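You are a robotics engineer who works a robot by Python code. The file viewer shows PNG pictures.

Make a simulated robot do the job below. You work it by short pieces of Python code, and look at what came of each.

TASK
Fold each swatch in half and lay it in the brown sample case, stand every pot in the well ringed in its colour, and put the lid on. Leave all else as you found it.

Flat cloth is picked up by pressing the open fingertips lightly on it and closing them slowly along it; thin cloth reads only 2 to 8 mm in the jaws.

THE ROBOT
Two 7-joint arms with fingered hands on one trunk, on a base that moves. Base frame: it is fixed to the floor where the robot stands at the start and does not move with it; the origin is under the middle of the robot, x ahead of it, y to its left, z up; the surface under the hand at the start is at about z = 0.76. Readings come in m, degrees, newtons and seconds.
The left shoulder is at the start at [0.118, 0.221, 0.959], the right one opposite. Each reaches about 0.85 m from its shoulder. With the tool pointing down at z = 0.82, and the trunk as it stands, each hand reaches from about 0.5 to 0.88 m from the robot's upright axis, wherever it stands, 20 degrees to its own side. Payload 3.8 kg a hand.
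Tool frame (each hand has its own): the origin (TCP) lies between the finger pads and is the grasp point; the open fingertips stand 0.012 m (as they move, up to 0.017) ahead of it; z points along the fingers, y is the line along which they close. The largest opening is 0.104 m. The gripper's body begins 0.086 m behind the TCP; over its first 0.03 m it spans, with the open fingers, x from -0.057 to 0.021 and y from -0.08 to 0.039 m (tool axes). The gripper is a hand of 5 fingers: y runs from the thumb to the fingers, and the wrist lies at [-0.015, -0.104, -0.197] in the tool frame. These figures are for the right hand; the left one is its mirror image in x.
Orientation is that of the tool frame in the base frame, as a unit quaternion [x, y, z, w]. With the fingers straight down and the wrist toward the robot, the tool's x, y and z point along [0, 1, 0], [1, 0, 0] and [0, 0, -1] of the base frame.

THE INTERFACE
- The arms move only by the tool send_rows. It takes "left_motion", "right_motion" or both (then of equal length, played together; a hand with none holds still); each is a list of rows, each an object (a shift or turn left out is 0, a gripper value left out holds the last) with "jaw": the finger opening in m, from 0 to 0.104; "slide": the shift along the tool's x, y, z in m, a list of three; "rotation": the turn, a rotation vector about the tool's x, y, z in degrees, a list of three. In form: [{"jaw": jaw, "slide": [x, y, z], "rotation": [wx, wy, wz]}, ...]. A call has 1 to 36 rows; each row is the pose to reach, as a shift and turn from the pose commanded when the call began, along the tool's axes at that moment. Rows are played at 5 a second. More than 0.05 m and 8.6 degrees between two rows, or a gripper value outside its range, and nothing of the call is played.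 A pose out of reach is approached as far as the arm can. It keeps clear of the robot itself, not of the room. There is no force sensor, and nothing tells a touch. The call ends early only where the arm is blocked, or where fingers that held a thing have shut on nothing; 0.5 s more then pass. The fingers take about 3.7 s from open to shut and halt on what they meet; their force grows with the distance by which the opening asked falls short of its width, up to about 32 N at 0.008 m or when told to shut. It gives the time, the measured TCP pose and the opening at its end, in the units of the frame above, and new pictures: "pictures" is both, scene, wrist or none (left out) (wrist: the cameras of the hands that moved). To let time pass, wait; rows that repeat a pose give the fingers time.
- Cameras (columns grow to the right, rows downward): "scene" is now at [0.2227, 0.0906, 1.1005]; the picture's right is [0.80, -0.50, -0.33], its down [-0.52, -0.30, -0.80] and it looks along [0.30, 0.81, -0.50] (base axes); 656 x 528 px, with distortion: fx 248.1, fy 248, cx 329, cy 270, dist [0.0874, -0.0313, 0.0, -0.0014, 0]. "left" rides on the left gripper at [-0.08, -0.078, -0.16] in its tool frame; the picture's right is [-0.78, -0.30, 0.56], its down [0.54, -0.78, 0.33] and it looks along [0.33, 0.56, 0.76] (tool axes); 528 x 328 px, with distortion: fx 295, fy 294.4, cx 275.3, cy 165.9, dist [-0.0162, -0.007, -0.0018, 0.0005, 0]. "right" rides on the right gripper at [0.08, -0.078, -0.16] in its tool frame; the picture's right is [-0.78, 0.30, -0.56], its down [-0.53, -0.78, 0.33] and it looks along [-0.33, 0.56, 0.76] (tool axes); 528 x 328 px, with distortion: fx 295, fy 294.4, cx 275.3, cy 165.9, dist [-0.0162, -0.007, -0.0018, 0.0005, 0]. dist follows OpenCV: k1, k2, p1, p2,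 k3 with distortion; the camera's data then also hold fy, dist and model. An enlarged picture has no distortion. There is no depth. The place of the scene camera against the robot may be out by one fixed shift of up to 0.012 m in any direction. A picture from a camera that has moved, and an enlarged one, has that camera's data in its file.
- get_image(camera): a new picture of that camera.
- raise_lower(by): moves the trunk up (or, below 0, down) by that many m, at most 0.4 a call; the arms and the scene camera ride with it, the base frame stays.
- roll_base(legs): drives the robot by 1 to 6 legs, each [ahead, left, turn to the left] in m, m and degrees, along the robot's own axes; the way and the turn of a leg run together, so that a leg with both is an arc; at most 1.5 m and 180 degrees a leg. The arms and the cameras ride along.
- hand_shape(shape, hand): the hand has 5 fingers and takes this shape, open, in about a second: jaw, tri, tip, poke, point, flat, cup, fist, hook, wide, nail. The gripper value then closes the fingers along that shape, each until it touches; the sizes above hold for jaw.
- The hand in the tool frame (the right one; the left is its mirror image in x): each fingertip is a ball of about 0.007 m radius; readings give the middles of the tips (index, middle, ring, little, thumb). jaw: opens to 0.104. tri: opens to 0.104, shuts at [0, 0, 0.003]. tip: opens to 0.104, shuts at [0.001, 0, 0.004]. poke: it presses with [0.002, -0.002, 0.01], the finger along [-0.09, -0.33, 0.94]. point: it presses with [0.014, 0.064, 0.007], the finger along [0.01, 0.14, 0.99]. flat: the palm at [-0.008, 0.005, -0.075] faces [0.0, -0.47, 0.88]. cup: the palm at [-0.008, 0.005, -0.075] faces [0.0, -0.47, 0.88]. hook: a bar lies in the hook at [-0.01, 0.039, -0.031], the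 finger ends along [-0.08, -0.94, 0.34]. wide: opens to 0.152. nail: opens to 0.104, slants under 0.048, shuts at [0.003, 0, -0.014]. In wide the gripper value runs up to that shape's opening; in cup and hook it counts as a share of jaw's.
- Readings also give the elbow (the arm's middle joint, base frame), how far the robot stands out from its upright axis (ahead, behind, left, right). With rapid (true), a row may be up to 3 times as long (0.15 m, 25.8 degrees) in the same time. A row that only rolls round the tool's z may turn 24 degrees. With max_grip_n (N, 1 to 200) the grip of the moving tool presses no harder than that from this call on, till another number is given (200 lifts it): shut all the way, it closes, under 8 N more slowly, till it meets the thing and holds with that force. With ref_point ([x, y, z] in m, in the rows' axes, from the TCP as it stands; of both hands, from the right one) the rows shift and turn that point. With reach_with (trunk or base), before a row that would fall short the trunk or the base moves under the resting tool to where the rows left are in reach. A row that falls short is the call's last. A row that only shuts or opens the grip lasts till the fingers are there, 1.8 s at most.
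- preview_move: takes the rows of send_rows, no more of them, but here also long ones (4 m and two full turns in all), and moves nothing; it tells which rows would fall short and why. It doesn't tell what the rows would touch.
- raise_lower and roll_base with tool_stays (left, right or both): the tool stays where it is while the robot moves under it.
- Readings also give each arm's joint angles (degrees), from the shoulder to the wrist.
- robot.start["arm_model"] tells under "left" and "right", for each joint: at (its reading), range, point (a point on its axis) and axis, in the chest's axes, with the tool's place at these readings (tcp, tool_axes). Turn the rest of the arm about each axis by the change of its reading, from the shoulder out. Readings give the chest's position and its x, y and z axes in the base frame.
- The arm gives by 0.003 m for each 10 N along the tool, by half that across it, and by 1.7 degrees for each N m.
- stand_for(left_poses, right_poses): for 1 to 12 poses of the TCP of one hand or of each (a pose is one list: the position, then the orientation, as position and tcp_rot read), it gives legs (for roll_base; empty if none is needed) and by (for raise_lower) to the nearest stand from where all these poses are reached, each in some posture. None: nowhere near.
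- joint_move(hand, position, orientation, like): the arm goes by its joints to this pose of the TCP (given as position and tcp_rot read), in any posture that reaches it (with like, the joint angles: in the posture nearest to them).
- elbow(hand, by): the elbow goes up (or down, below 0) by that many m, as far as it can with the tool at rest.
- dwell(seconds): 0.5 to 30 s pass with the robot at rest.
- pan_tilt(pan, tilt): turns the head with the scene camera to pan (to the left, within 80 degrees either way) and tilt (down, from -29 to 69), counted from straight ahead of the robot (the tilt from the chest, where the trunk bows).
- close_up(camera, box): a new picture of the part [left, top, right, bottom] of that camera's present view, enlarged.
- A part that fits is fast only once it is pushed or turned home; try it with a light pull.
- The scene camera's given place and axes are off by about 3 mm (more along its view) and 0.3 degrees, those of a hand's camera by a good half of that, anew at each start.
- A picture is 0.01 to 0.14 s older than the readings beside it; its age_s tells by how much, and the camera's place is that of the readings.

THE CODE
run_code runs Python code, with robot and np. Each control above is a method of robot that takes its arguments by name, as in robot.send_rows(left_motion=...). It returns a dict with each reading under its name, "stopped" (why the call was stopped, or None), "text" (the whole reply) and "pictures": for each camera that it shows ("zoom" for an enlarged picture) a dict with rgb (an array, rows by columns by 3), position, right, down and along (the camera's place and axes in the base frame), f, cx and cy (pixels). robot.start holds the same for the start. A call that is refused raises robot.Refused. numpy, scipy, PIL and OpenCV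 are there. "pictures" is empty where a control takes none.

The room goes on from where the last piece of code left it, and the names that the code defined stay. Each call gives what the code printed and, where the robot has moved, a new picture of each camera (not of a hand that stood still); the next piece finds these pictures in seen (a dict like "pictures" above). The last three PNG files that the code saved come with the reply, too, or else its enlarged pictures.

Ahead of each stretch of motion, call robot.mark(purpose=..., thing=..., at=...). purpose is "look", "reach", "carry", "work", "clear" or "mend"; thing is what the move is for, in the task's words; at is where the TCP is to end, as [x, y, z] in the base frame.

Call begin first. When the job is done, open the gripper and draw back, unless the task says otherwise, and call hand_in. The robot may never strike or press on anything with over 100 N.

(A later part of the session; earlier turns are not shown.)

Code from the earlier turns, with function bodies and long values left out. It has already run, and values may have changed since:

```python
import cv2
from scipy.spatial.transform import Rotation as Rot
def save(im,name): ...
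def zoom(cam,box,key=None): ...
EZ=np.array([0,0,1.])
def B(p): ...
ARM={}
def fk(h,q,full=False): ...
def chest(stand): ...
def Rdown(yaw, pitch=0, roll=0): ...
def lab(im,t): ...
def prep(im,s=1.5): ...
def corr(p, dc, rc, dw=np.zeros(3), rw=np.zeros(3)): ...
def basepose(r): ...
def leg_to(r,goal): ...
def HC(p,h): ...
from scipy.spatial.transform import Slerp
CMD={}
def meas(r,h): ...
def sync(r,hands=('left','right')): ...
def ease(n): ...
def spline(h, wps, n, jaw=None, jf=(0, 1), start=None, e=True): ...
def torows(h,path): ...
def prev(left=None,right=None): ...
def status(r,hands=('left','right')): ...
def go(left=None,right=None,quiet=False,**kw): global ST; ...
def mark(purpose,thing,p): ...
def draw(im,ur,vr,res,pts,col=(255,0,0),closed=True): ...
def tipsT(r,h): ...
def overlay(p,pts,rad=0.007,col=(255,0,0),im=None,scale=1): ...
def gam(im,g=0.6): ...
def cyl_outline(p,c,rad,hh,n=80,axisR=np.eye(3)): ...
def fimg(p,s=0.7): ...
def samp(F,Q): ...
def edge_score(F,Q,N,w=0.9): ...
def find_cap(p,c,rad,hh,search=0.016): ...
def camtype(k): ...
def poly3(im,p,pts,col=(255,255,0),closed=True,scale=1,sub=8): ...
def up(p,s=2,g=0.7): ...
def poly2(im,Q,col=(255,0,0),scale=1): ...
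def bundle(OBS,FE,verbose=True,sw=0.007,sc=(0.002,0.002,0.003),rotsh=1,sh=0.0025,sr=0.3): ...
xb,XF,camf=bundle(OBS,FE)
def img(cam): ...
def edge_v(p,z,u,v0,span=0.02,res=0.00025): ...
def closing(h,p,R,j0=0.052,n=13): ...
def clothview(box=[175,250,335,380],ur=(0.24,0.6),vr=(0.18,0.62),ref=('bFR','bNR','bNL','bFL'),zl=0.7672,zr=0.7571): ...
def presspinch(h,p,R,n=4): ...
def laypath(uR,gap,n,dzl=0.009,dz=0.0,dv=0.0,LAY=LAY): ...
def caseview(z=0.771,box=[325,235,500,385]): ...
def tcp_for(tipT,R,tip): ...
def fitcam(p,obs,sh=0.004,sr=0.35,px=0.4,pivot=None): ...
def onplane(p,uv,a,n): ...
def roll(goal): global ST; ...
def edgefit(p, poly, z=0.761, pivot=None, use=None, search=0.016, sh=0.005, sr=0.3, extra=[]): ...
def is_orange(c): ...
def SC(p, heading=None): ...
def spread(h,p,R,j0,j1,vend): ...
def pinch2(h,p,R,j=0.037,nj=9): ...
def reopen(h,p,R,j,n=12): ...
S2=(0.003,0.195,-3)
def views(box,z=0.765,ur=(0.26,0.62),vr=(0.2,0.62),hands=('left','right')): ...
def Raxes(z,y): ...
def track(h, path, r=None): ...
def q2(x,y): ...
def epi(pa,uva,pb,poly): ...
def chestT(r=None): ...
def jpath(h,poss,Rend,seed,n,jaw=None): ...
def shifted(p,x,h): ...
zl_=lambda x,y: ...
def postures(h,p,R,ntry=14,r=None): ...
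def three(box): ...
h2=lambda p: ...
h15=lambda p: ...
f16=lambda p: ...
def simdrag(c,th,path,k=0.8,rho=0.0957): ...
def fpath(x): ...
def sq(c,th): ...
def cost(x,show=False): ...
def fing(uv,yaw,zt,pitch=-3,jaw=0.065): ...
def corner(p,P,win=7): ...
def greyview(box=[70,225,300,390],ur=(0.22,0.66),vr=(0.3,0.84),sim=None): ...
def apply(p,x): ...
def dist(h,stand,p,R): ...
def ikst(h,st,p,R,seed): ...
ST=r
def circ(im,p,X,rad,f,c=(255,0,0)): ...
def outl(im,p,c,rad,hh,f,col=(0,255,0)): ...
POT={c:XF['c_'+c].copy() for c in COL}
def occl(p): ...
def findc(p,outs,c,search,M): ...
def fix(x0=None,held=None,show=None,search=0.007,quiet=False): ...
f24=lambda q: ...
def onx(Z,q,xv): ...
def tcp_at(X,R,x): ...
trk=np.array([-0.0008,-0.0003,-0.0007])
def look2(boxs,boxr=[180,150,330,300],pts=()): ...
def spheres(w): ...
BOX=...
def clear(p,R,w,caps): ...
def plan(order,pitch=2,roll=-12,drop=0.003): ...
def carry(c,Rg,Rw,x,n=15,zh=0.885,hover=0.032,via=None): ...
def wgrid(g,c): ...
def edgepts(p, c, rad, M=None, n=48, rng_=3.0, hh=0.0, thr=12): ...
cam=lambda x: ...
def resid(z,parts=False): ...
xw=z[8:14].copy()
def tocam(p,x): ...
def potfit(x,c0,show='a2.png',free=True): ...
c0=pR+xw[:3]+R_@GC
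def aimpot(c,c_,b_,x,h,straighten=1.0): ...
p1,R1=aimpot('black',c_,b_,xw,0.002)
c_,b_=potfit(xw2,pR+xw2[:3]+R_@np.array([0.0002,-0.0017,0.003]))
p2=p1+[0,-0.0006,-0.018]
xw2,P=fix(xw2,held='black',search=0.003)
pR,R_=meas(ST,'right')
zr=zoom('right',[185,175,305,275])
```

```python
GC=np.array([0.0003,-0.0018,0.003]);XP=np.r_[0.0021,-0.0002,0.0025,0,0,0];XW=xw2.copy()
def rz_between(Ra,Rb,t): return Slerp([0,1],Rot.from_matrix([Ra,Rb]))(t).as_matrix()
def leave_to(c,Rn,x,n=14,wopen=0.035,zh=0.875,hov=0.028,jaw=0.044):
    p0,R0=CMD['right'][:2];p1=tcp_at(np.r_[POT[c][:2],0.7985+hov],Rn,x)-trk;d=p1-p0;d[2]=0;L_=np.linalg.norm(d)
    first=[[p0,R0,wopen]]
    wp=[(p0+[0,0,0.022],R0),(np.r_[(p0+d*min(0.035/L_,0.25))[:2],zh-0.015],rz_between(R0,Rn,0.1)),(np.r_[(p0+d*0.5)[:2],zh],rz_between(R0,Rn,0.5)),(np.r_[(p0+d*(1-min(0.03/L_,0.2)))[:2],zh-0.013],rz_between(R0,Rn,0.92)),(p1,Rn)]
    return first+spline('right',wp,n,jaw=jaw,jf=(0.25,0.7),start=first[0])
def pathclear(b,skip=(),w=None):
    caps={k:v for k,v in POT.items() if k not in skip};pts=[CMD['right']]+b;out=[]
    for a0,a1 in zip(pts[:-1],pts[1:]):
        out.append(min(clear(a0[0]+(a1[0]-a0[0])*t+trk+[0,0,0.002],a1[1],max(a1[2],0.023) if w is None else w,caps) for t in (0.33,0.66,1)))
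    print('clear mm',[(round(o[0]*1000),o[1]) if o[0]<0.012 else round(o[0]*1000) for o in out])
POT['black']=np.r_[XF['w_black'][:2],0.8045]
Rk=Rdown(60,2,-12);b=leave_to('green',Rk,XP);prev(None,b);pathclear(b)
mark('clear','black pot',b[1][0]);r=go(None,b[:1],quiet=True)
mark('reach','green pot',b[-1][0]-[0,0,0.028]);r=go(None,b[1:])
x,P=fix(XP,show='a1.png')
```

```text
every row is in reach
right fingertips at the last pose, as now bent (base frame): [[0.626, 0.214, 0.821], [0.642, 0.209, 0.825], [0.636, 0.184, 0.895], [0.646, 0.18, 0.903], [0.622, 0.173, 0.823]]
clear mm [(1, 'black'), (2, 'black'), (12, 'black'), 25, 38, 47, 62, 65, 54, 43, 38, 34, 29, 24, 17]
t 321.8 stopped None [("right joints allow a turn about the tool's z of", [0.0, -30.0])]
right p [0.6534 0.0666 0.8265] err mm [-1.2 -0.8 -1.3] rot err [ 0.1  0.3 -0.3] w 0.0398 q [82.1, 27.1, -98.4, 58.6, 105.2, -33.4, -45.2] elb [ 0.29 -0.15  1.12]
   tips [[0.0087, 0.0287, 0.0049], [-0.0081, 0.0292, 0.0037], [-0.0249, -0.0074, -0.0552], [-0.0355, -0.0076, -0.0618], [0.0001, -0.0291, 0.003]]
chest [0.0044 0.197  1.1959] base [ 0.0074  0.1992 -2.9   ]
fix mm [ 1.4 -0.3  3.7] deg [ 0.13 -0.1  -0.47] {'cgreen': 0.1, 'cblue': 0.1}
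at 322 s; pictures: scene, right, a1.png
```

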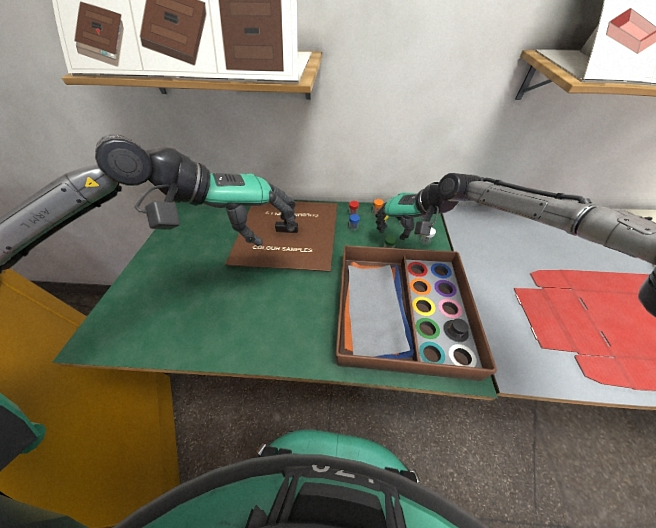

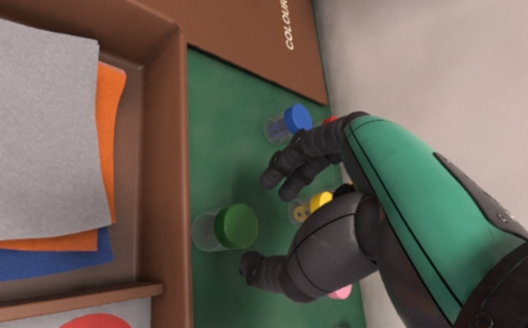

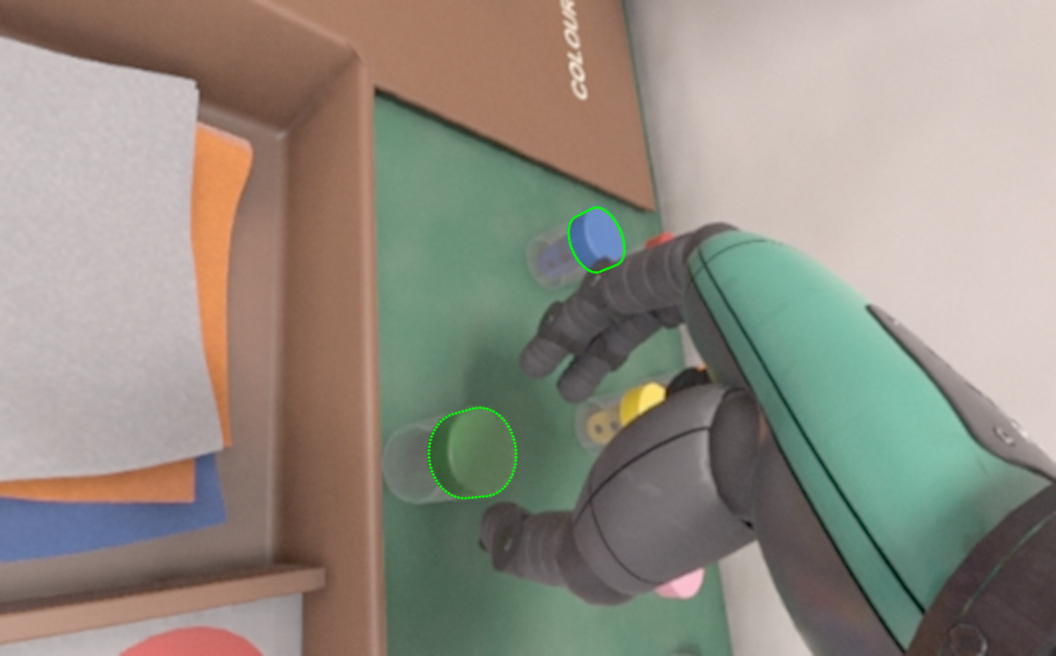

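```python
def grab(c,R,x,zc=0.7985):
    err=meas(ST,'right')[0]-CMD['right'][0];err=0.5*(err+trk)
    pg=tcp_at(np.r_[POT[c][:2],zc],R,x)-err
    b=spline('right',[(pg+[0,0,0.012],R),(pg,R)],3);pathclear(b,skip=(c,))
    mark('reach',c+' pot',pg);r=go(None,b+[[pg,R,0.0]],quiet=True,max_grip_n=8)
    t=np.array(r['right_fingertips'])[[0,1,4]];print('grip',r['stopped'],r['right_gripper_width'],t.tolist(),'err',((meas(r,'right')[0]-pg)*1000).round(1))
    return r['stopped'] is None and 0.016<r['right_gripper_width']<0.032 and t[0,1]-t[2,1]>0.034 and t[1,1]-t[2,1]>0.034
def potclear(b,c):
    out=[];pts=[CMD['right']]+b
    for a0,a1 in zip(pts[:-1],pts[1:]):
        m=1
        for t in (0.33,0.66,1):
            X=a0[0]+(a1[0]-a0[0])*t+[0.002,0,-0.040]
            for ur,vr,zt in BOX: m=min(m,np.hypot(max(np.hypot(max(ur[0]-X[0],X[0]-ur[1],0),max(vr[0]-X[1],X[1]-vr[1],0))-0.0158,0),max(X[2]-zt,0)))
            for k,v in POT.items():
                if k!=c: m=min(m,np.hypot(max(np.linalg.norm(X[:2]-v[:2])-0.0316,0),max(X[2]-v[2]-0.0056,0)))
        out.append(round(m*1000))
    print('pot clear mm',out);return min(out)
def measure(c,x0,show='a2.png'):
    xw,P=fix(x0,held=c,search=0.006);pR,R_=meas(ST,'right');c_,b_=potfit(xw,pR+xw[:3]+R_@GC,show)
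    print('foot-well mm',((b_-XF['w_'+c])*1000).round(1),'cap-well',((c_-XF['w_'+c])*1000).round(1),'cap in tool',((c_-pR-xw[:3])@R_).round(4));return xw,c_,b_
if grab('green',Rk,x):
    Rw=Rdown(20,2,-12);b=carry('green',Rk,Rw,XW,15,hover=0.023);pathclear(b,skip=('green',));assert potclear(b,'green')>=6
    mark('carry','green pot',b[-1][0]-[0,0,0.021]);r=go(None,b)
    xw,c_,b_=measure('green',XW)
```

```text
clear mm [18, 13, (11, 'box1')]
grip None 0.0249 [[0.0091, 0.0189, 0.004], [-0.0095, 0.0162, 0.003], [0.0, -0.0228, 0.0025]] err [-0.7 -0.5 -1.1]
clear mm [15, 21, 30, 36, 44, 50, 57, 69, 77, 73, 68, 62, 51, 36, 24]
pot clear mm [36, 36, 31, 17, 15, 21, 26, 46, 48, 44, 39, 34, 23, 13, 12]
t 327.9 stopped None [("right joints allow a turn about the tool's z of", [100.0, -230.0])]
right p [0.3926 0.0031 0.8305] err mm [-0.4 -0.2 -0.6] rot err [-0.   0.1 -0. ] w 0.0238 q [85.9, 65.7, -116.1, 133.9, 17.3, -58.8, 68.2] elb [ 0.16 -0.29  1.16]
   tips [[0.0091, 0.0189, 0.004], [-0.0095, 0.0162, 0.003], [-0.0247, -0.0042, -0.0663], [-0.0374, -0.0048, -0.0699], [0.0, -0.0228, 0.0025]]
chest [0.0045 0.197  1.196 ] base [ 0.0074  0.1992 -2.9   ]
fix mm [ 4.  -2.5  1.6] deg [-0.24 -0.32 -0.28] {'corange': 0.5, 'cyellow': 0.1, 'cteal': 0.2, 'wteal': 0.0, 'cpurple': 0.2, 'cpink': 0.1}
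pot shift mm [0.  0.3 0.2] tilt deg [-4.6 -2. ] score 16.3
foot-well mm [ 1.7 -2.1  6.9] cap-well [ 0.3  1.  44.7] cap in tool [ 0.0006 -0.0017  0.0027]
at 328 s; pictures: scene, right, a2.png
```

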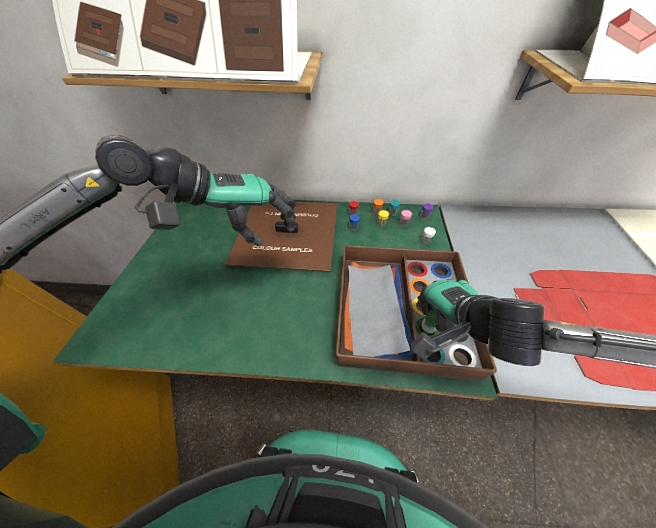

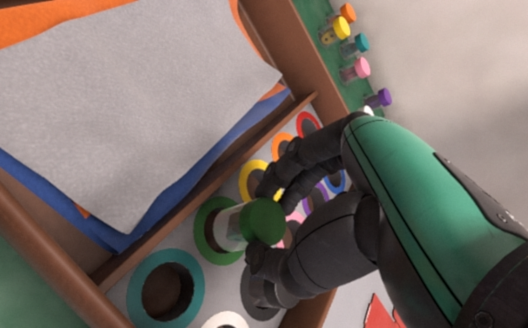

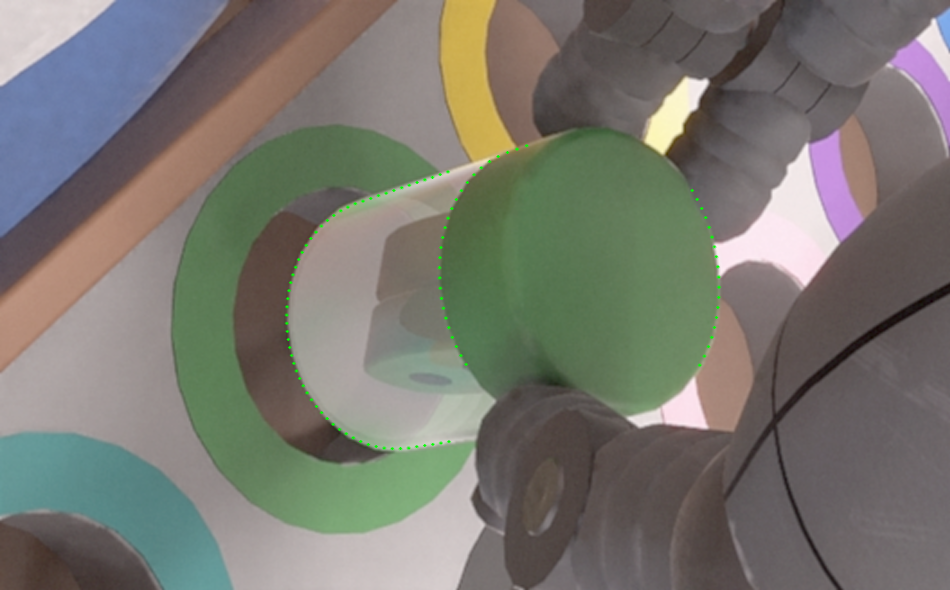

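```python
def insert(c,c_,b_,xw,depth=0.0155,st=0.9):
    p1,R1=aimpot(c,c_,b_,xw,0.0,st);h0=b_[2]-XF['w_'+c][2]
    b=[[p1+[0,0,max(h0*0.7,0.004)],R1,0.0],[p1+[0,0,0.0025],R1,0.0],[p1+[0,0,-0.001],R1,0.0],[p1+[0,0,-0.008],R1,0.0],[p1+[0,0,-depth],R1,0.0]]
    pathclear(b,skip=(c,));print('open',clear(b[-1][0]+trk+xw[:3],R1,0.035,{k:v for k,v in POT.items() if k!=c}))
    mark('carry',c+' pot',b[-1][0]);r=go(None,b,quiet=True)
    print('stopped',r['stopped'],'err',((meas(r,'right')[0]-b[-1][0])*1000).round(1),r['right_gripper_width'],np.array(r['right_fingertips'])[[0,1,4]].tolist(),'q',r['right_joint angles'])
    x2,P=fix(xw,held=c,search=0.003);pR,R_=meas(ST,'right');c2,b2=potfit(x2,pR+x2[:3]+R_@GC);print('cap-well',((c2-XF['w_'+c])*1000).round(1));return x2
xw=insert('green',c_,b_,xw)
```

```text
clear mm [23, 21, 18, 13, (9, 'box4')]
open (np.float64(0.009591319071007617), 'box4')
stopped None err [-0.2 -0.1 -1.3] 0.0249 [[0.0091, 0.0189, 0.004], [-0.0087, 0.0169, 0.0037], [0.0, -0.0228, 0.0025]] q [84.8, 66.1, -118.1, 130.5, 16.2, -51.7, 70.8]
fix mm [ 4.2 -2.3  1.3] deg [-0.18 -0.37 -0.25] {'corange': 1.1, 'cyellow': 0.1, 'cteal': 0.3, 'wteal': 0.0, 'cpurple': 0.1, 'cpink': 0.2, 'cwhite': 0.4}
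pot shift mm [0.  0.7 0.9] tilt deg [0.5 0.9] score 12.6
cap-well [ 0.3  0.9 22.2]
at 329 s; pictures: scene, right, a2.png
```

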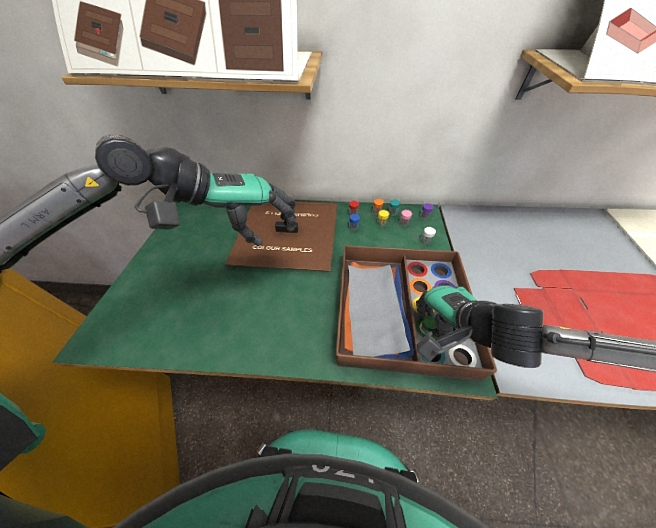

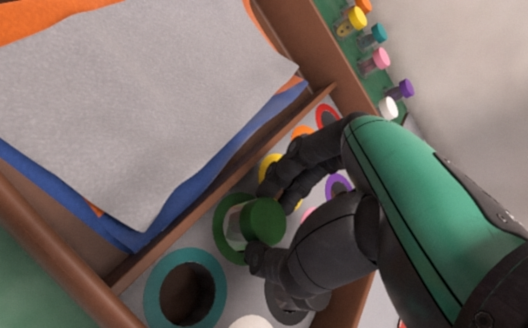

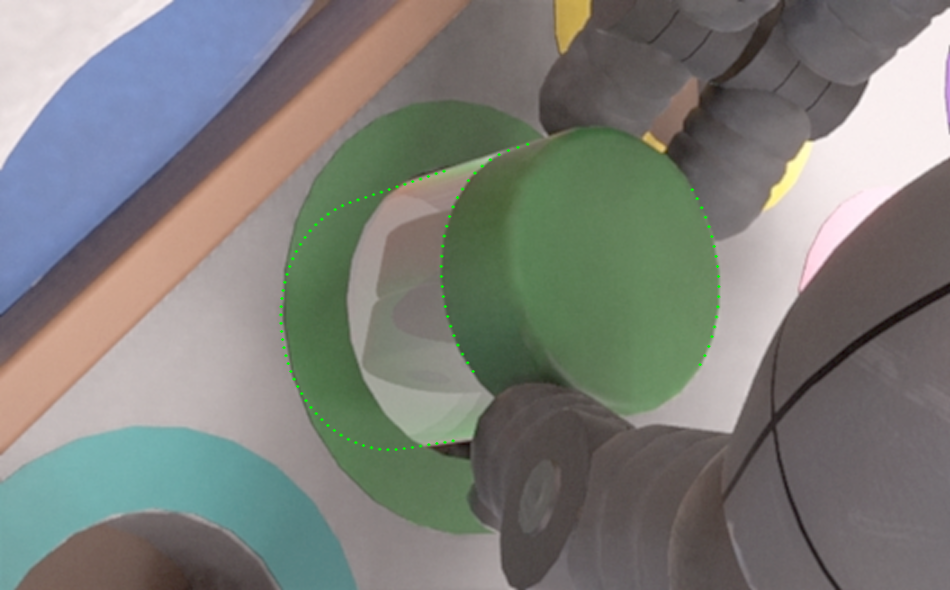

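```python
import time
POT['green']=np.r_[XF['w_green'][:2],0.8045]
save(gam(img('scene')['rgb'],0.8),'o1.png')
save(cv2.resize(gam(img('right')['rgb'],0.6),None,fx=2,fy=2,interpolation=cv2.INTER_CUBIC),'o2.png')
print(CMD['right'][0],trk)
W=np.r_[XF['w_white'][:2],0.805];caps={k:v for k,v in POT.items() if k!='white'}
for pit,rol in ((0,0),(2,-12),(2,-6),(0,6),(8,0),(-8,0)):
  for w,drop in ((0.034,0.003),(0.031,0.006)):
    print(pit,rol,w,' '.join('%4d'%round(1000*clear(W+[0,0,0.0007+drop]-Rdown(y,pit,rol)@GC,Rdown(y,pit,rol),w,caps)[0]) for y in range(-60,76,10)))
print('pick',' '.join('%4d'%round(1000*clear(np.r_[POT['white'][:2],0.7987]-Rdown(y,0,0)@GC,Rdown(y,0,0),0.044,caps)[0]) for y in range(-60,76,10)))
print(list(range(-60,76,10)))
```

```text
[0.3927 0.0024 0.8089] [-0.0008 -0.0003 -0.0007]
0 0 0.034   -7   -5   -3   -6   -7   -8   -8   -8   -7   -5   -2   -2   -5   -7
0 0 0.031   -5   -4   -2   -3   -4   -5   -5   -5   -4   -3    0    0   -2   -4
2 -12 0.034   -5   -3   -2   -5   -8   -9  -10  -10   -9   -7   -5   -3   -4   -7
2 -12 0.031   -3   -1    0   -3   -5   -6   -6   -6   -6   -5   -3    0   -2   -4
2 -6 0.034   -6   -4   -3   -6   -8   -9   -9   -9   -9   -7   -4   -2   -5   -7
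2 -6 0.031   -3   -2   -1   -3   -5   -6   -6   -6   -6   -4   -2    0   -3   -5
0 6 0.034   -7   -6   -4   -6   -8   -8   -8   -8   -7   -5   -1   -3   -6   -7
0 6 0.031   -6   -5   -3   -4   -5   -5   -5   -5   -4   -2    1   -1   -3   -4
8 0 0.034   -4   -4   -7   -8  -10  -10  -10  -10   -9   -8   -7   -7   -8   -9
8 0 0.031   -3   -1   -4   -6   -8   -9  -10   -9   -8   -6   -4   -4   -5   -8
-8 0 0.034   -9   -9   -6   -2   -3   -3   -4   -3   -3   -1    1    1   -1   -2
-8 0 0.031   -7   -6   -4   -1    0   -1   -2   -1    0    1    3    4    2    0
pick   59   54   50   46   43   41   40   37   36   36   37   35   36   38
[-60, -50, -40, -30, -20, -10, 0, 10, 20, 30, 40, 50, 60, 70]
at 329 s; pictures: o1.png, o2.png
```

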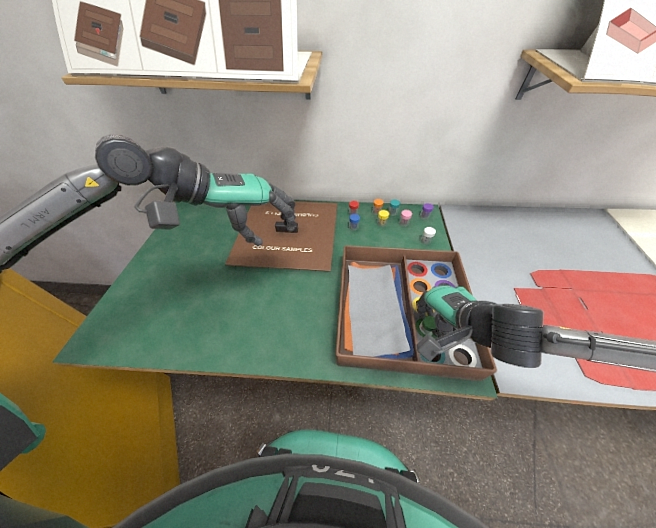

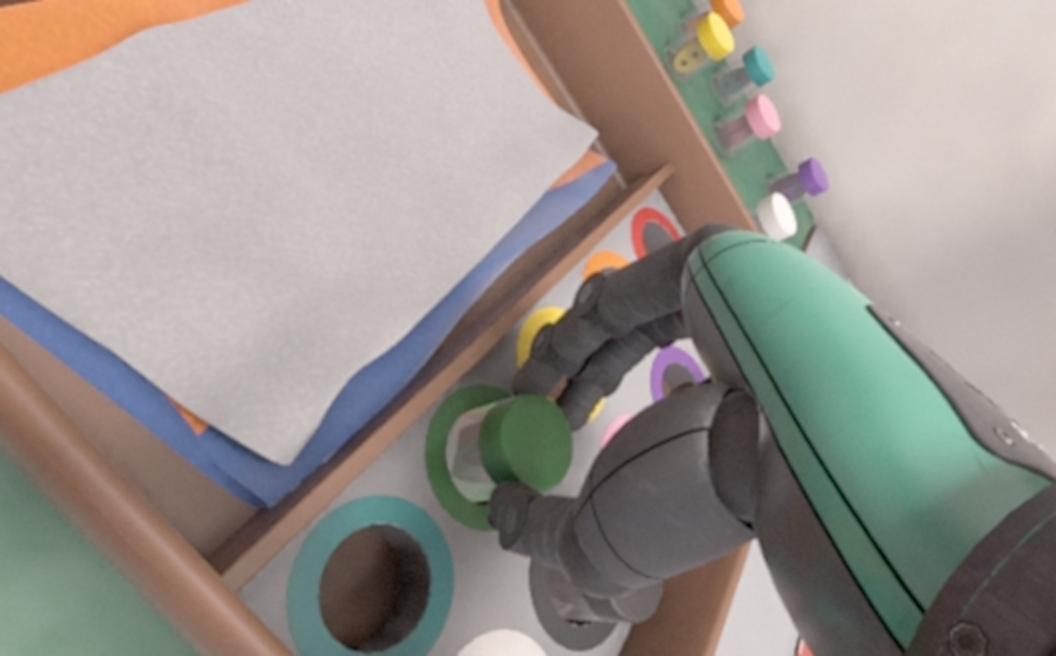

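```python
print(S2 if 'S2' in globals() else None, basepose(ST))
st=(0.007,0.199,-2.9,1.196)
seed=[85,66,-118,130,16,-52,71]
for pit,rol in ((0,0),(-4,0),(-8,0),(-4,-6),(-8,-6),(-4,-12),(-8,-12)):
    s=''
    for y in (30,45,60,75):
        R=Rdown(y,pit,rol);o=ikst('right',st,tcp_at(np.r_[POT['white'][:2],0.7985],R,XP),R,[30,60,-70,50,0,-20,30])
        s+=' %d:%s'%(y,None if o is None else (o[0].tolist(),o[1]))
    print(pit,rol,s)
    s=''
    for y in (40,45,50,55):
        R=Rdown(y,pit,rol);p=W+[0,0,0.0007+0.004]-R@GC;o=ikst('right',st,p,R,seed)
        s+=' %d:%s c%.1f'%(y,None if o is None else (o[0].astype(int).tolist(),o[1]),1000*clear(p,R,0.033,caps)[0])
    print('      well',s)
```

```text
(0.003, 0.195, -3) [ 0.0074  0.1992 -2.9   ]
0 0  30:([72.0, 16.0, -67.0, 21.0, 91.0, -45.0, -42.0], 19) 45:None 60:None 75:None
      well  40:([96, 89, -128, 130, 58, -25, 8], 14) c-1.6 45:([99, 89, -130, 128, 69, -25, -5], 16) c0.1 50:([102, 88, -132, 126, 79, -25, -18], 15) c-1.3 55:([105, 87, -135, 125, 88, -26, -29], 12) c-2.8
-4 0  30:None 45:None 60:None 75:None
      well  40:([98, 87, -128, 129, 60, -30, 10], 15) c-0.0 45:([101, 86, -131, 128, 67, -30, -1], 16) c1.5 50:([103, 85, -133, 126, 75, -30, -12], 14) c0.3 55:([106, 84, -135, 125, 83, -30, -22], 12) c-1.1
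-8 0  30:None 45:None 60:None 75:None
      well  40:([100, 84, -129, 129, 61, -35, 12], 15) c1.8 45:([103, 83, -131, 128, 67, -34, 2], 16) c3.2 50:([104, 82, -132, 126, 73, -34, -7], 15) c2.1 55:([107, 81, -135, 125, 79, -34, -16], 12) c0.9
-4 -6  30:([72.0, 17.0, -68.0, 27.0, 79.0, -45.0, -32.0], 25) 45:None 60:None 75:None
      well  40:([97, 86, -128, 133, 44, -33, 20], 11) c-0.8 45:([99, 87, -130, 131, 51, -31, 10], 13) c0.6 50:([101, 86, -132, 130, 59, -30, -1], 14) c1.0 55:([104, 86, -134, 129, 67, -29, -12], 13) c-0.4
-8 -6  30:None 45:None 60:None 75:None
      well  40:([98, 83, -128, 132, 48, -38, 20], 12) c1.1 45:([100, 83, -130, 131, 53, -36, 11], 13) c2.4 50:([103, 83, -132, 130, 59, -35, 2], 14) c2.8 55:([105, 83, -134, 129, 65, -34, -7], 13) c1.5
-4 -12  30:([70.0, 21.0, -69.0, 38.0, 67.0, -43.0, -22.0], 36) 45:([73.0, 18.0, -71.0, 28.0, 87.0, -45.0, -52.0], 26) 60:None 75:None
      well  40:([94, 86, -128, 136, 30, -37, 29], 8) c-1.7 45:([96, 86, -129, 135, 36, -34, 20], 9) c-0.3 50:([98, 87, -131, 134, 43, -31, 10], 10) c1.2 55:([101, 87, -133, 132, 50, -29, -2], 12) c0.2
-8 -12  30:([72.0, 15.0, -69.0, 29.0, 68.0, -47.0, -26.0], 27) 45:([75.0, 10.0, -69.0, 14.0, 86.0, -48.0, -57.0], 12) 60:None 75:None
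      well  40:([96, 83, -128, 135, 35, -41, 28], 9) c0.3 45:([98, 83, -130, 134, 40, -39, 19], 10) c1.5 50:([100, 84, -131, 133, 45, -36, 10], 11) c2.9 55:([102, 84, -133, 132, 50, -34, 1], 12) c2.0
at 329 s; pictures: none, as the robot has not moved
```

```python
Rk=Rdown(30,-4,-9);Rw=Rdown(48,-4,-9)
b=leave_to('white',Rk,XP);pathclear(b);track('right',b[1:]);prev(None,b)
print(ikst('right',st,tcp_at(np.r_[POT['white'][:2],0.7985],Rk,XP),Rk,[30,60,-70,50,0,-20,30]))
```

```text
clear mm [(0, 'green'), (1, 'green'), 13, 26, 39, 50, 64, 56, 43, 41, 41, 41, 42, 27, 16]
   right 3 [  95.   65. -115.  127.   36.  -50.   57.] elb [ 0.17 -0.29  1.18] wr [ 0.34 -0.03  1.06] 0.0
   right 7 [  99.   50. -114.   96.   63.  -39.   31.] elb [ 0.23 -0.24  1.19] wr [ 0.47 -0.06  1.07] 0.0002
   right 11 [  91.   31. -108.   57.   93.  -37.   -7.] elb [ 0.29 -0.17  1.16] wr [ 0.59 -0.08  1.06] 0.0003
   right 13 [  85.   23. -103.   40.  100.  -37.  -21.] elb [ 0.3  -0.13  1.13] wr [ 0.61 -0.08  1.03] 0.0001
every row is in reach
right fingertips at the last pose, as now bent (base frame): [[0.701, 0.108, 0.82], [0.712, 0.094, 0.822], [0.704, 0.08, 0.895], [0.711, 0.071, 0.901], [0.677, 0.075, 0.825]]
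(array([ 71.,  19., -69.,  34.,  73., -44., -26.]), 32, array([ 0.29, -0.11,  1.08]))
at 329 s; pictures: scene
```

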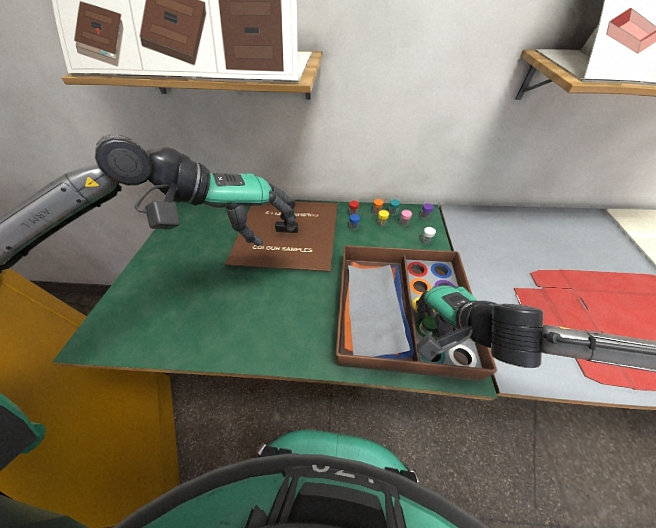

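```python
mark('clear','green pot',b[0][0]);r=go(None,b[:1],quiet=True);print(r['stopped'],r['right_gripper_width'])
mark('reach','white pot',b[-1][0]);r=go(None,b[1:])
x,P=fix(XP,show='o1.png')
```

```text
None 0.0344
t 334.3 stopped None [("right joints allow a turn about the tool's z of", [0.0, -10.0])]
right p [ 0.6975 -0.0481  0.8261] err mm [-1.  -0.5 -1.5] rot err [0.2 0.3 0. ] w 0.0421 q [83.2, 22.8, -99.7, 39.1, 97.5, -38.5, -21.6] elb [ 0.3  -0.13  1.13]
   tips [[0.0092, 0.0282, 0.0036], [-0.0087, 0.0291, 0.0039], [-0.0254, -0.007, -0.0555], [-0.0356, -0.0079, -0.0615], [0.0004, -0.0297, 0.0034]]
chest [0.0043 0.197  1.1964] base [ 0.0074  0.1992 -2.9   ]
fix mm [ 1.6 -0.5  3.1] deg [ 0.25 -0.2  -0.27] {'corange': 0.1, 'cyellow': 0.1, 'cteal': 0.1, 'cpink': 0.1, 'cwhite': 0.1}
at 334 s; pictures: scene, right, o1.png
```

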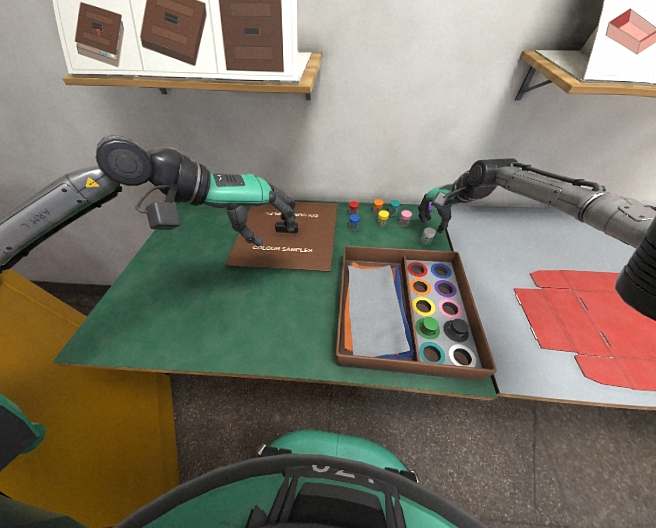

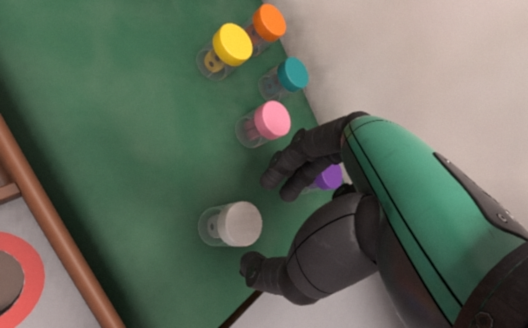

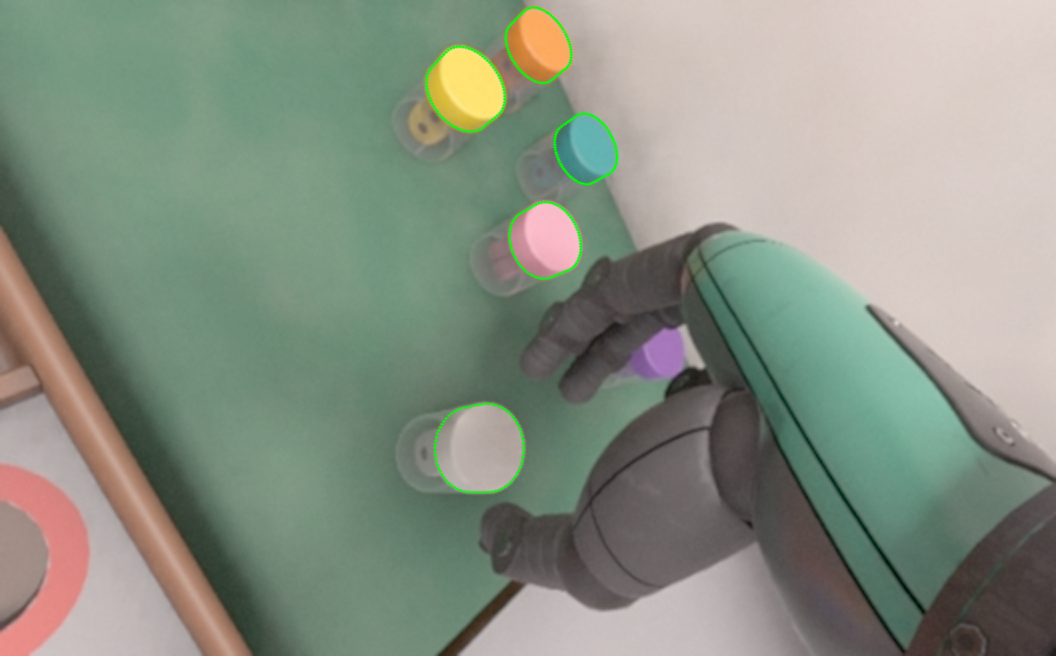

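```python
ok=grab('white',Rk,x);print(ok)
b=carry('white',Rk,Rw,XW,16,hover=0.023);pathclear(b,skip=('white',));potclear(b,'white');track('right',b);prev(None,b)
```

```text
clear mm [42, 37, 34]
grip None 0.0242 [[0.0091, 0.0177, 0.0042], [-0.0089, 0.0158, 0.0038], [-0.0002, -0.0229, 0.0033]] err [-0.8 -0.3 -1.1]
True
clear mm [43, 51, 62, 63, 56, 54, 53, 62, 66, 64, 61, 57, 52, 43, 27, (12, 'box0')]
pot clear mm [61, 61, 64, 49, 30, 24, 26, 36, 38, 36, 34, 30, 25, 17, 14, 16]
   right 3 [  91.   35. -103.   62.   90.  -41.   -9.] elb [ 0.28 -0.18  1.17] wr [ 0.58 -0.08  1.08] 0.0
   right 7 [  98.   59. -109.  102.   75.  -40.    5.] elb [ 0.19 -0.27  1.19] wr [ 0.45 -0.09  1.09] 0.0
   right 11 [  98.   82. -114.  130.   63.  -41.    6.] elb [ 0.08 -0.31  1.18] wr [ 0.32 -0.11  1.08] 0.0
   right 15 [  92.   89. -120.  135.   51.  -34.    7.] elb [ 0.05 -0.32  1.18] wr [ 0.26 -0.11  1.04] 0.0001
every row is in reach
right fingertips at the last pose, as now bent (base frame): [[0.341, 0.031, 0.824], [0.355, 0.02, 0.827], [0.35, 0.002, 0.894], [0.359, -0.004, 0.901], [0.328, -0.009, 0.829]]
at 337 s; pictures: scene, right
```

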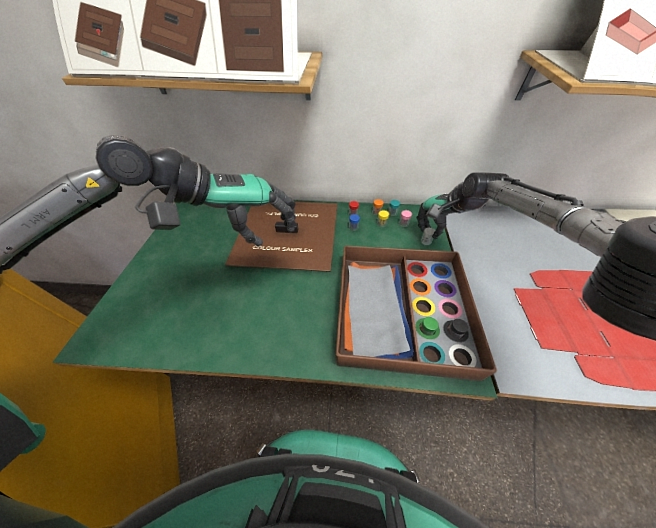

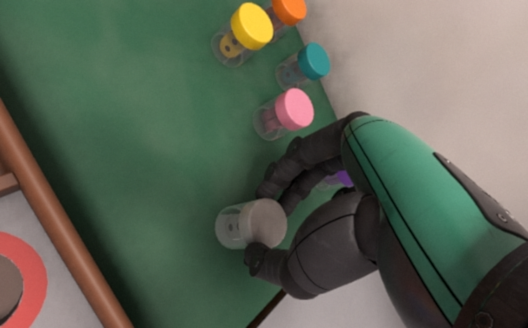

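```python
mark('carry','white pot',b[-1][0]);r=go(None,b)
xw,c_,b_=measure('white',XW,show='o1.png')
```

```text
t 340.7 stopped None [("right joints allow a turn about the tool's z of", [130.0, -220.0])]
right p [ 0.3343 -0.0563  0.8305] err mm [-1.2 -0.5 -0.5] rot err [-0.1  0.1  0. ] w 0.0241 q [91.9, 89.3, -120.5, 135.6, 50.6, -34.5, 6.5] elb [ 0.05 -0.32  1.18]
   tips [[0.0091, 0.0177, 0.0042], [-0.0089, 0.0158, 0.0038], [-0.0247, -0.0052, -0.0663], [-0.0368, -0.0062, -0.07], [-0.0002, -0.0229, 0.0033]]
chest [0.0046 0.197  1.1955] base [ 0.0074  0.1992 -2.9   ]
fix mm [ 3.1 -4.   1.3] deg [-0.17 -0.21 -0.18] {'cred': 0.2, 'corange': 0.8, 'cyellow': 0.1, 'cgreen': 0.2, 'cteal': 0.3, 'wteal': 0.1, 'cblue': 0.6, 'cpink': 0.1}
pot shift mm [-1.5 -0.8  1.1] tilt deg [-3.2 -3.9] score 19.2
foot-well mm [-0.3 -4.1  7.7] cap-well [-2.9 -2.  45.6] cap in tool [ 0.0007 -0.0035  0.0019]
at 341 s; pictures: scene, right, o1.png
```

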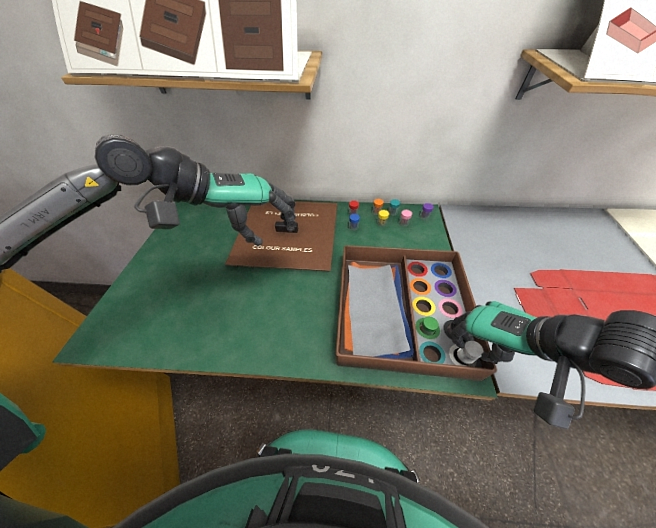

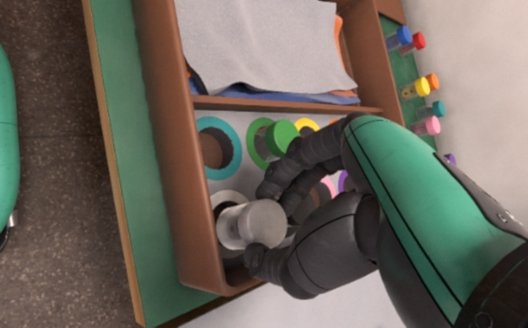

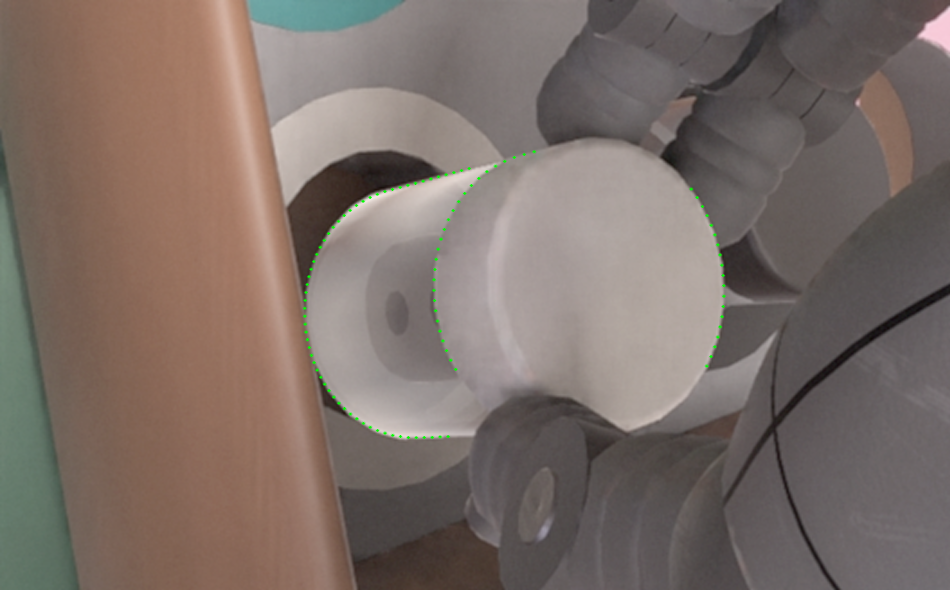

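```python
caps={k:v for k,v in POT.items() if k!='white'}
for s_ in (0.9,0.6):
    p1,R1=aimpot('white',c_,b_,xw,0.0,s_)
    for d in (0.0155,0.0125,0.010):
        print(s_,d,[ (round(1000*o[0],1),o[1]) for o in [clear(p1+[0,0,-d]+trk+xw[:3],R1,w,caps) for w in (0.024,0.031,0.034)]])
    print(ikst('right',st,p1+[0,0,-0.0125],R1,ST['right_joint angles']))
```

```text
0.9 0.0155 [(np.float64(2.5), 'box2'), (np.float64(1.1), 'box2'), (np.float64(0.5), 'box2')]
0.9 0.0125 [(np.float64(4.4), 'box2'), (np.float64(2.7), 'box2'), (np.float64(1.9), 'box2')]
0.9 0.01 [(np.float64(5.5), 'box2'), (np.float64(3.7), 'box2'), (np.float64(2.9), 'box2')]
(array([  91.,   86., -122.,  130.,   58.,  -31.,    2.]), 14, array([ 0.06, -0.32,  1.17]))
0.6 0.0155 [(np.float64(1.7), 'box0'), (np.float64(0.5), 'box0'), (np.float64(0.0), 'box0')]
0.6 0.0125 [(np.float64(3.7), 'box0'), (np.float64(2.5), 'box0'), (np.float64(1.8), 'box0')]
0.6 0.01 [(np.float64(5.1), 'box0'), (np.float64(3.5), 'box0'), (np.float64(2.9), 'box0')]
(array([  91.,   86., -122.,  131.,   54.,  -31.,    5.]), 13, array([ 0.06, -0.32,  1.17]))
at 341 s; pictures: none, as the robot has not moved
```

```python
xw2=insert('white',c_,b_,xw,depth=0.0135,st=0.85)
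```

```text
clear mm [(12, 'box0'), (11, 'box0'), (9, 'box0'), (5, 'box0'), (2, 'box0')]
open (np.float64(0.001427046968554186), 'box2')
stopped None err [-0.5 -0.4 -0.8] 0.0241 [[0.0091, 0.0177, 0.0042], [-0.0089, 0.0158, 0.0038], [-0.0002, -0.0229, 0.0033]] q [89.9, 85.4, -120.8, 130.2, 57.0, -30.8, 3.5]
fix mm [ 2.8 -3.6  1.4] deg [-0.28 -0.28 -0.19] {'cred': 0.3, 'corange': 1.0, 'cyellow': 0.1, 'cteal': 0.2, 'wteal': 0.0, 'cblue': 0.2, 'cpurple': 0.1, 'cpink': 0.0}
pot shift mm [-0.9 -0.4  0.4] tilt deg [-1.2 -1.6] score 14.7
cap-well [ 0.6  1.2 23.3]
at 342 s; pictures: scene, right, a2.png
```

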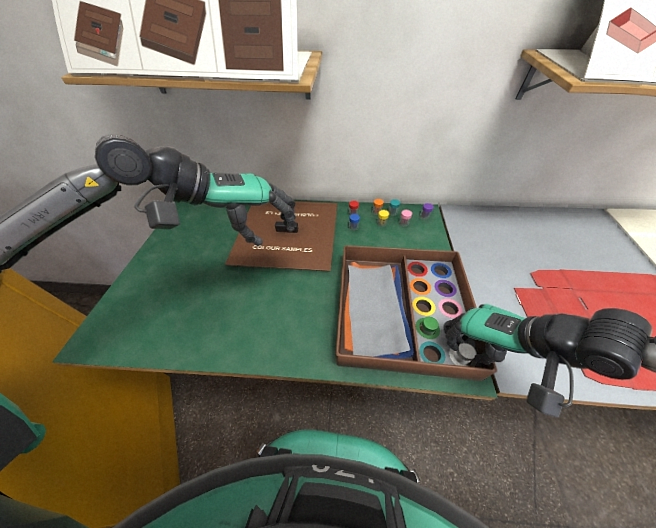

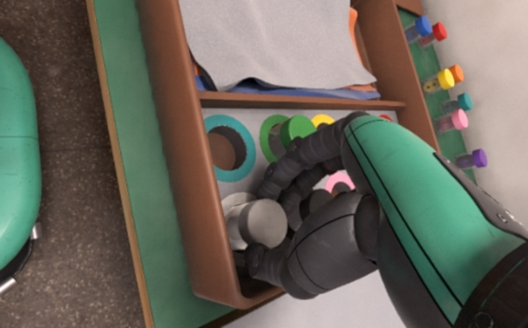

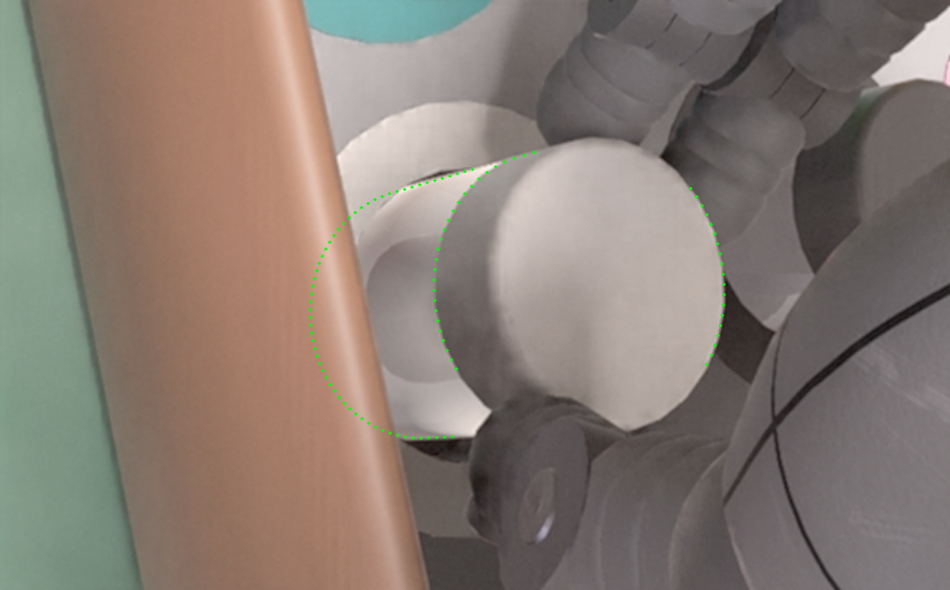

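```python
POT['white']=np.r_[XF['w_white'][:2],0.8045]
print(np.degrees(ARM['right']['rng']).round(0))
print(ST['text'])
```

```text
[[ -66.  170.]
 [ -23.  147.]
 [-147.  147.]
 [   2.  144.]
 [-164.  164.]
 [-115.  115.]
 [-172.  172.]]
time: 342.1
left_position: [0.3953, 0.4157, 0.9907]
left_tcp_rot: [0.927, 0.351, 0.046, 0.122]
left_gripper_width: 0.0489
left_shape: jaw
left_fingertips: [[-0.0058, 0.0327, 0.0042], [0.0116, 0.0318, 0.0046], [0.0278, 0.0314, 0.0014], [0.0431, 0.0342, -0.0118], [-0.0001, -0.0336, 0.0028]]
left_joint angles: [31.8, 63.3, -24.8, 121.3, -92.9, 55.7, 160.4]
left_elbow: [0.021, 0.6839, 1.0759]
right_position: [0.3416, 0.0138, 0.809]
right_tcp_rot: [0.26, 0.964, -0.047, 0.03]
right_gripper_width: 0.0241
right_shape: tri
right_fingertips: [[0.0091, 0.0177, 0.0042], [-0.0089, 0.0158, 0.0038], [-0.0247, -0.0052, -0.0663], [-0.0368, -0.0062, -0.07], [-0.0002, -0.0229, 0.0033]]
right_joint angles: [89.9, 85.4, -120.8, 130.2, 57.0, -30.8, 3.5]
right_elbow: [0.1269, -0.297, 1.1719]
right joints allow a turn about the tool's z of: [140.0, -200.0]
trunk travel left (down, up): [-0.268, 0.189]
robot x, y, heading: [-0.0321, 0.1967, 8.5]
stands out: [0.52, 0.34, 0.56, 0.58]
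chest position: [-0.0344, 0.1941, 1.1955]
chest axes: [[0.9845, 0.1469, -0.0954], [-0.1476, 0.989, 0.0], [0.0944, 0.0141, 0.9954]]
head pan, tilt: [8.0, 46.0]
at 342 s; pictures: none, as the robot has not moved
```

```python
q0=np.radians([72,16,-67,21,91,-45,-42.]);p_,R_,pts,axs=fk('right',q0,True)
def closest(p1,a1,p2,a2):
    A=np.array([a1,-a2]).T;t=np.linalg.lstsq(A,p2-p1,rcond=None)[0];return p1+a1*t[0],np.linalg.norm(p1+a1*t[0]-p2-a2*t[1])
SH,e1=closest(pts[0],axs[0],pts[1],axs[1]);WR,e2=closest(pts[4],axs[4],pts[5],axs[5]);WT=R_.T@(WR-p_);print(SH,e1,WT,e2)
def dj4(a):
    q=q0.copy();q[3]=np.radians(a);p,R=fk('right',q);return np.linalg.norm(p+R@WT-SH)
print([(a,round(dj4(a),4)) for a in (2,10,20,30,40,120,130,135,140)])
ORD=['blue','yellow','pink','red','orange','purple','teal']
def options(order):
    caps={k:v.copy() for k,v in POT.items()};out={}
    for c in order:
        X=caps.pop(c);W=np.r_[XF['w_'+c][:2],0.805];o={}
        for pit in (-8,-4,0,4,8,12):
            for rol in (0,-6,-12,-18):
                pk=[(y,clear(np.r_[X[:2],0.7987]-Rdown(y,pit,rol)@GC,Rdown(y,pit,rol),0.042,caps)[0]) for y in range(-30,91,10)]
                wl=[(y,clear(W+[0,0,0.0037]-Rdown(y,pit,rol)@GC,Rdown(y,pit,rol),0.033,caps)[0]) for y in range(-60,131,10)]
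                o[pit,rol]=(pk,wl)
        out[c]=(X,W,o);caps[c]=W
    return out
t0=time.time();OP=options(ORD);print(time.time()-t0)
def shoulder(st):
    C,Rc=chest(st);return C+Rc@SH
def best_for(st,c,cp=0.003,cw=0.001):
    X,W,o=OP[c];S=shoulder(st);res=[]
    for (pit,rol),(pk,wl) in o.items():
        dp=[(np.linalg.norm(np.r_[X[:2],0.7987+0.03]+Rdown(y,pit,rol)@(WT-GC)-S),y,cl) for y,cl in pk if cl>cp]
        dw=[(y,round(cl*1000)) for y,cl in wl if cl>cw and 0.27<np.linalg.norm(W+Rdown(y,pit,rol)@(WT-GC)-S)<0.6]
        if dp and dw: res.append((min(dp),pit,rol,dw))
    return res
for st_ in [(0.03,0.2,18,1.196),(0.03,0.2,18,1.1),(0.03,0.2,30,1.196),(0.03,0.2,30,1.1),(0.03,0.25,30,1.1),(0.03,0.25,18,1.05),(0.03,0.25,0,1.05)]:
    print(st_,shoulder(st_).round(3),[ (c,round(min([r[0][0] for r in best_for(st_,c) if r[2]>=-12 and r[1]<=8] or [9]),3)) for c in ORD])
```

```text
[ 0.0396 -0.2212  0.0001] 5.105367897927602e-06 [-0.015  -0.1045 -0.1973] 8.805585867224393e-06
[(2, np.float64(0.6209)), (10, np.float64(0.6228)), (20, np.float64(0.6209)), (30, np.float64(0.6143)), (40, np.float64(0.603)), (120, np.float64(0.3626)), (130, np.float64(0.3173)), (135, np.float64(0.2938)), (140, np.float64(0.2698))]
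1.758925437927246
(0.03, 0.2, 18, 1.196) [0.134 0.001 1.192] [('blue', 9), ('yellow', np.float64(0.541)), ('pink', np.float64(0.54)), ('red', np.float64(0.598)), ('orange', 9), ('purple', np.float64(0.579)), ('teal', 9)]
(0.03, 0.2, 18, 1.1) [0.167 0.012 1.091] [('blue', 9), ('yellow', np.float64(0.482)), ('pink', np.float64(0.521)), ('red', np.float64(0.541)), ('orange', 9), ('purple', np.float64(0.526)), ('teal', 9)]
(0.03, 0.2, 30, 1.196) [0.173 0.027 1.192] [('blue', 9), ('yellow', np.float64(0.502)), ('pink', np.float64(0.504)), ('red', np.float64(0.556)), ('orange', 9), ('purple', np.float64(0.545)), ('teal', 9)]
(0.03, 0.2, 30, 1.1) [0.203 0.045 1.091] [('blue', 9), ('yellow', np.float64(0.444)), ('pink', np.float64(0.486)), ('red', np.float64(0.498)), ('orange', 9), ('purple', np.float64(0.495)), ('teal', 9)]
(0.03, 0.25, 30, 1.1) [0.203 0.095 1.091] [('blue', 9), ('yellow', np.float64(0.442)), ('pink', np.float64(0.455)), ('red', np.float64(0.49)), ('orange', 9), ('purple', np.float64(0.504)), ('teal', 9)]
(0.03, 0.25, 18, 1.05) [0.185 0.068 1.039] [('blue', 9), ('yellow', np.float64(0.455)), ('pink', np.float64(0.49)), ('red', np.float64(0.507)), ('orange', 9), ('purple', np.float64(0.512)), ('teal', 9)]
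(0.03, 0.25, 0, 1.05) [0.121 0.029 1.039] [('blue', 9), ('yellow', np.float64(0.521)), ('pink', np.float64(0.525)), ('red', np.float64(0.577)), ('orange', 9), ('purple', np.float64(0.567)), ('teal', 9)]
at 342 s; pictures: none, as the robot has not moved
```

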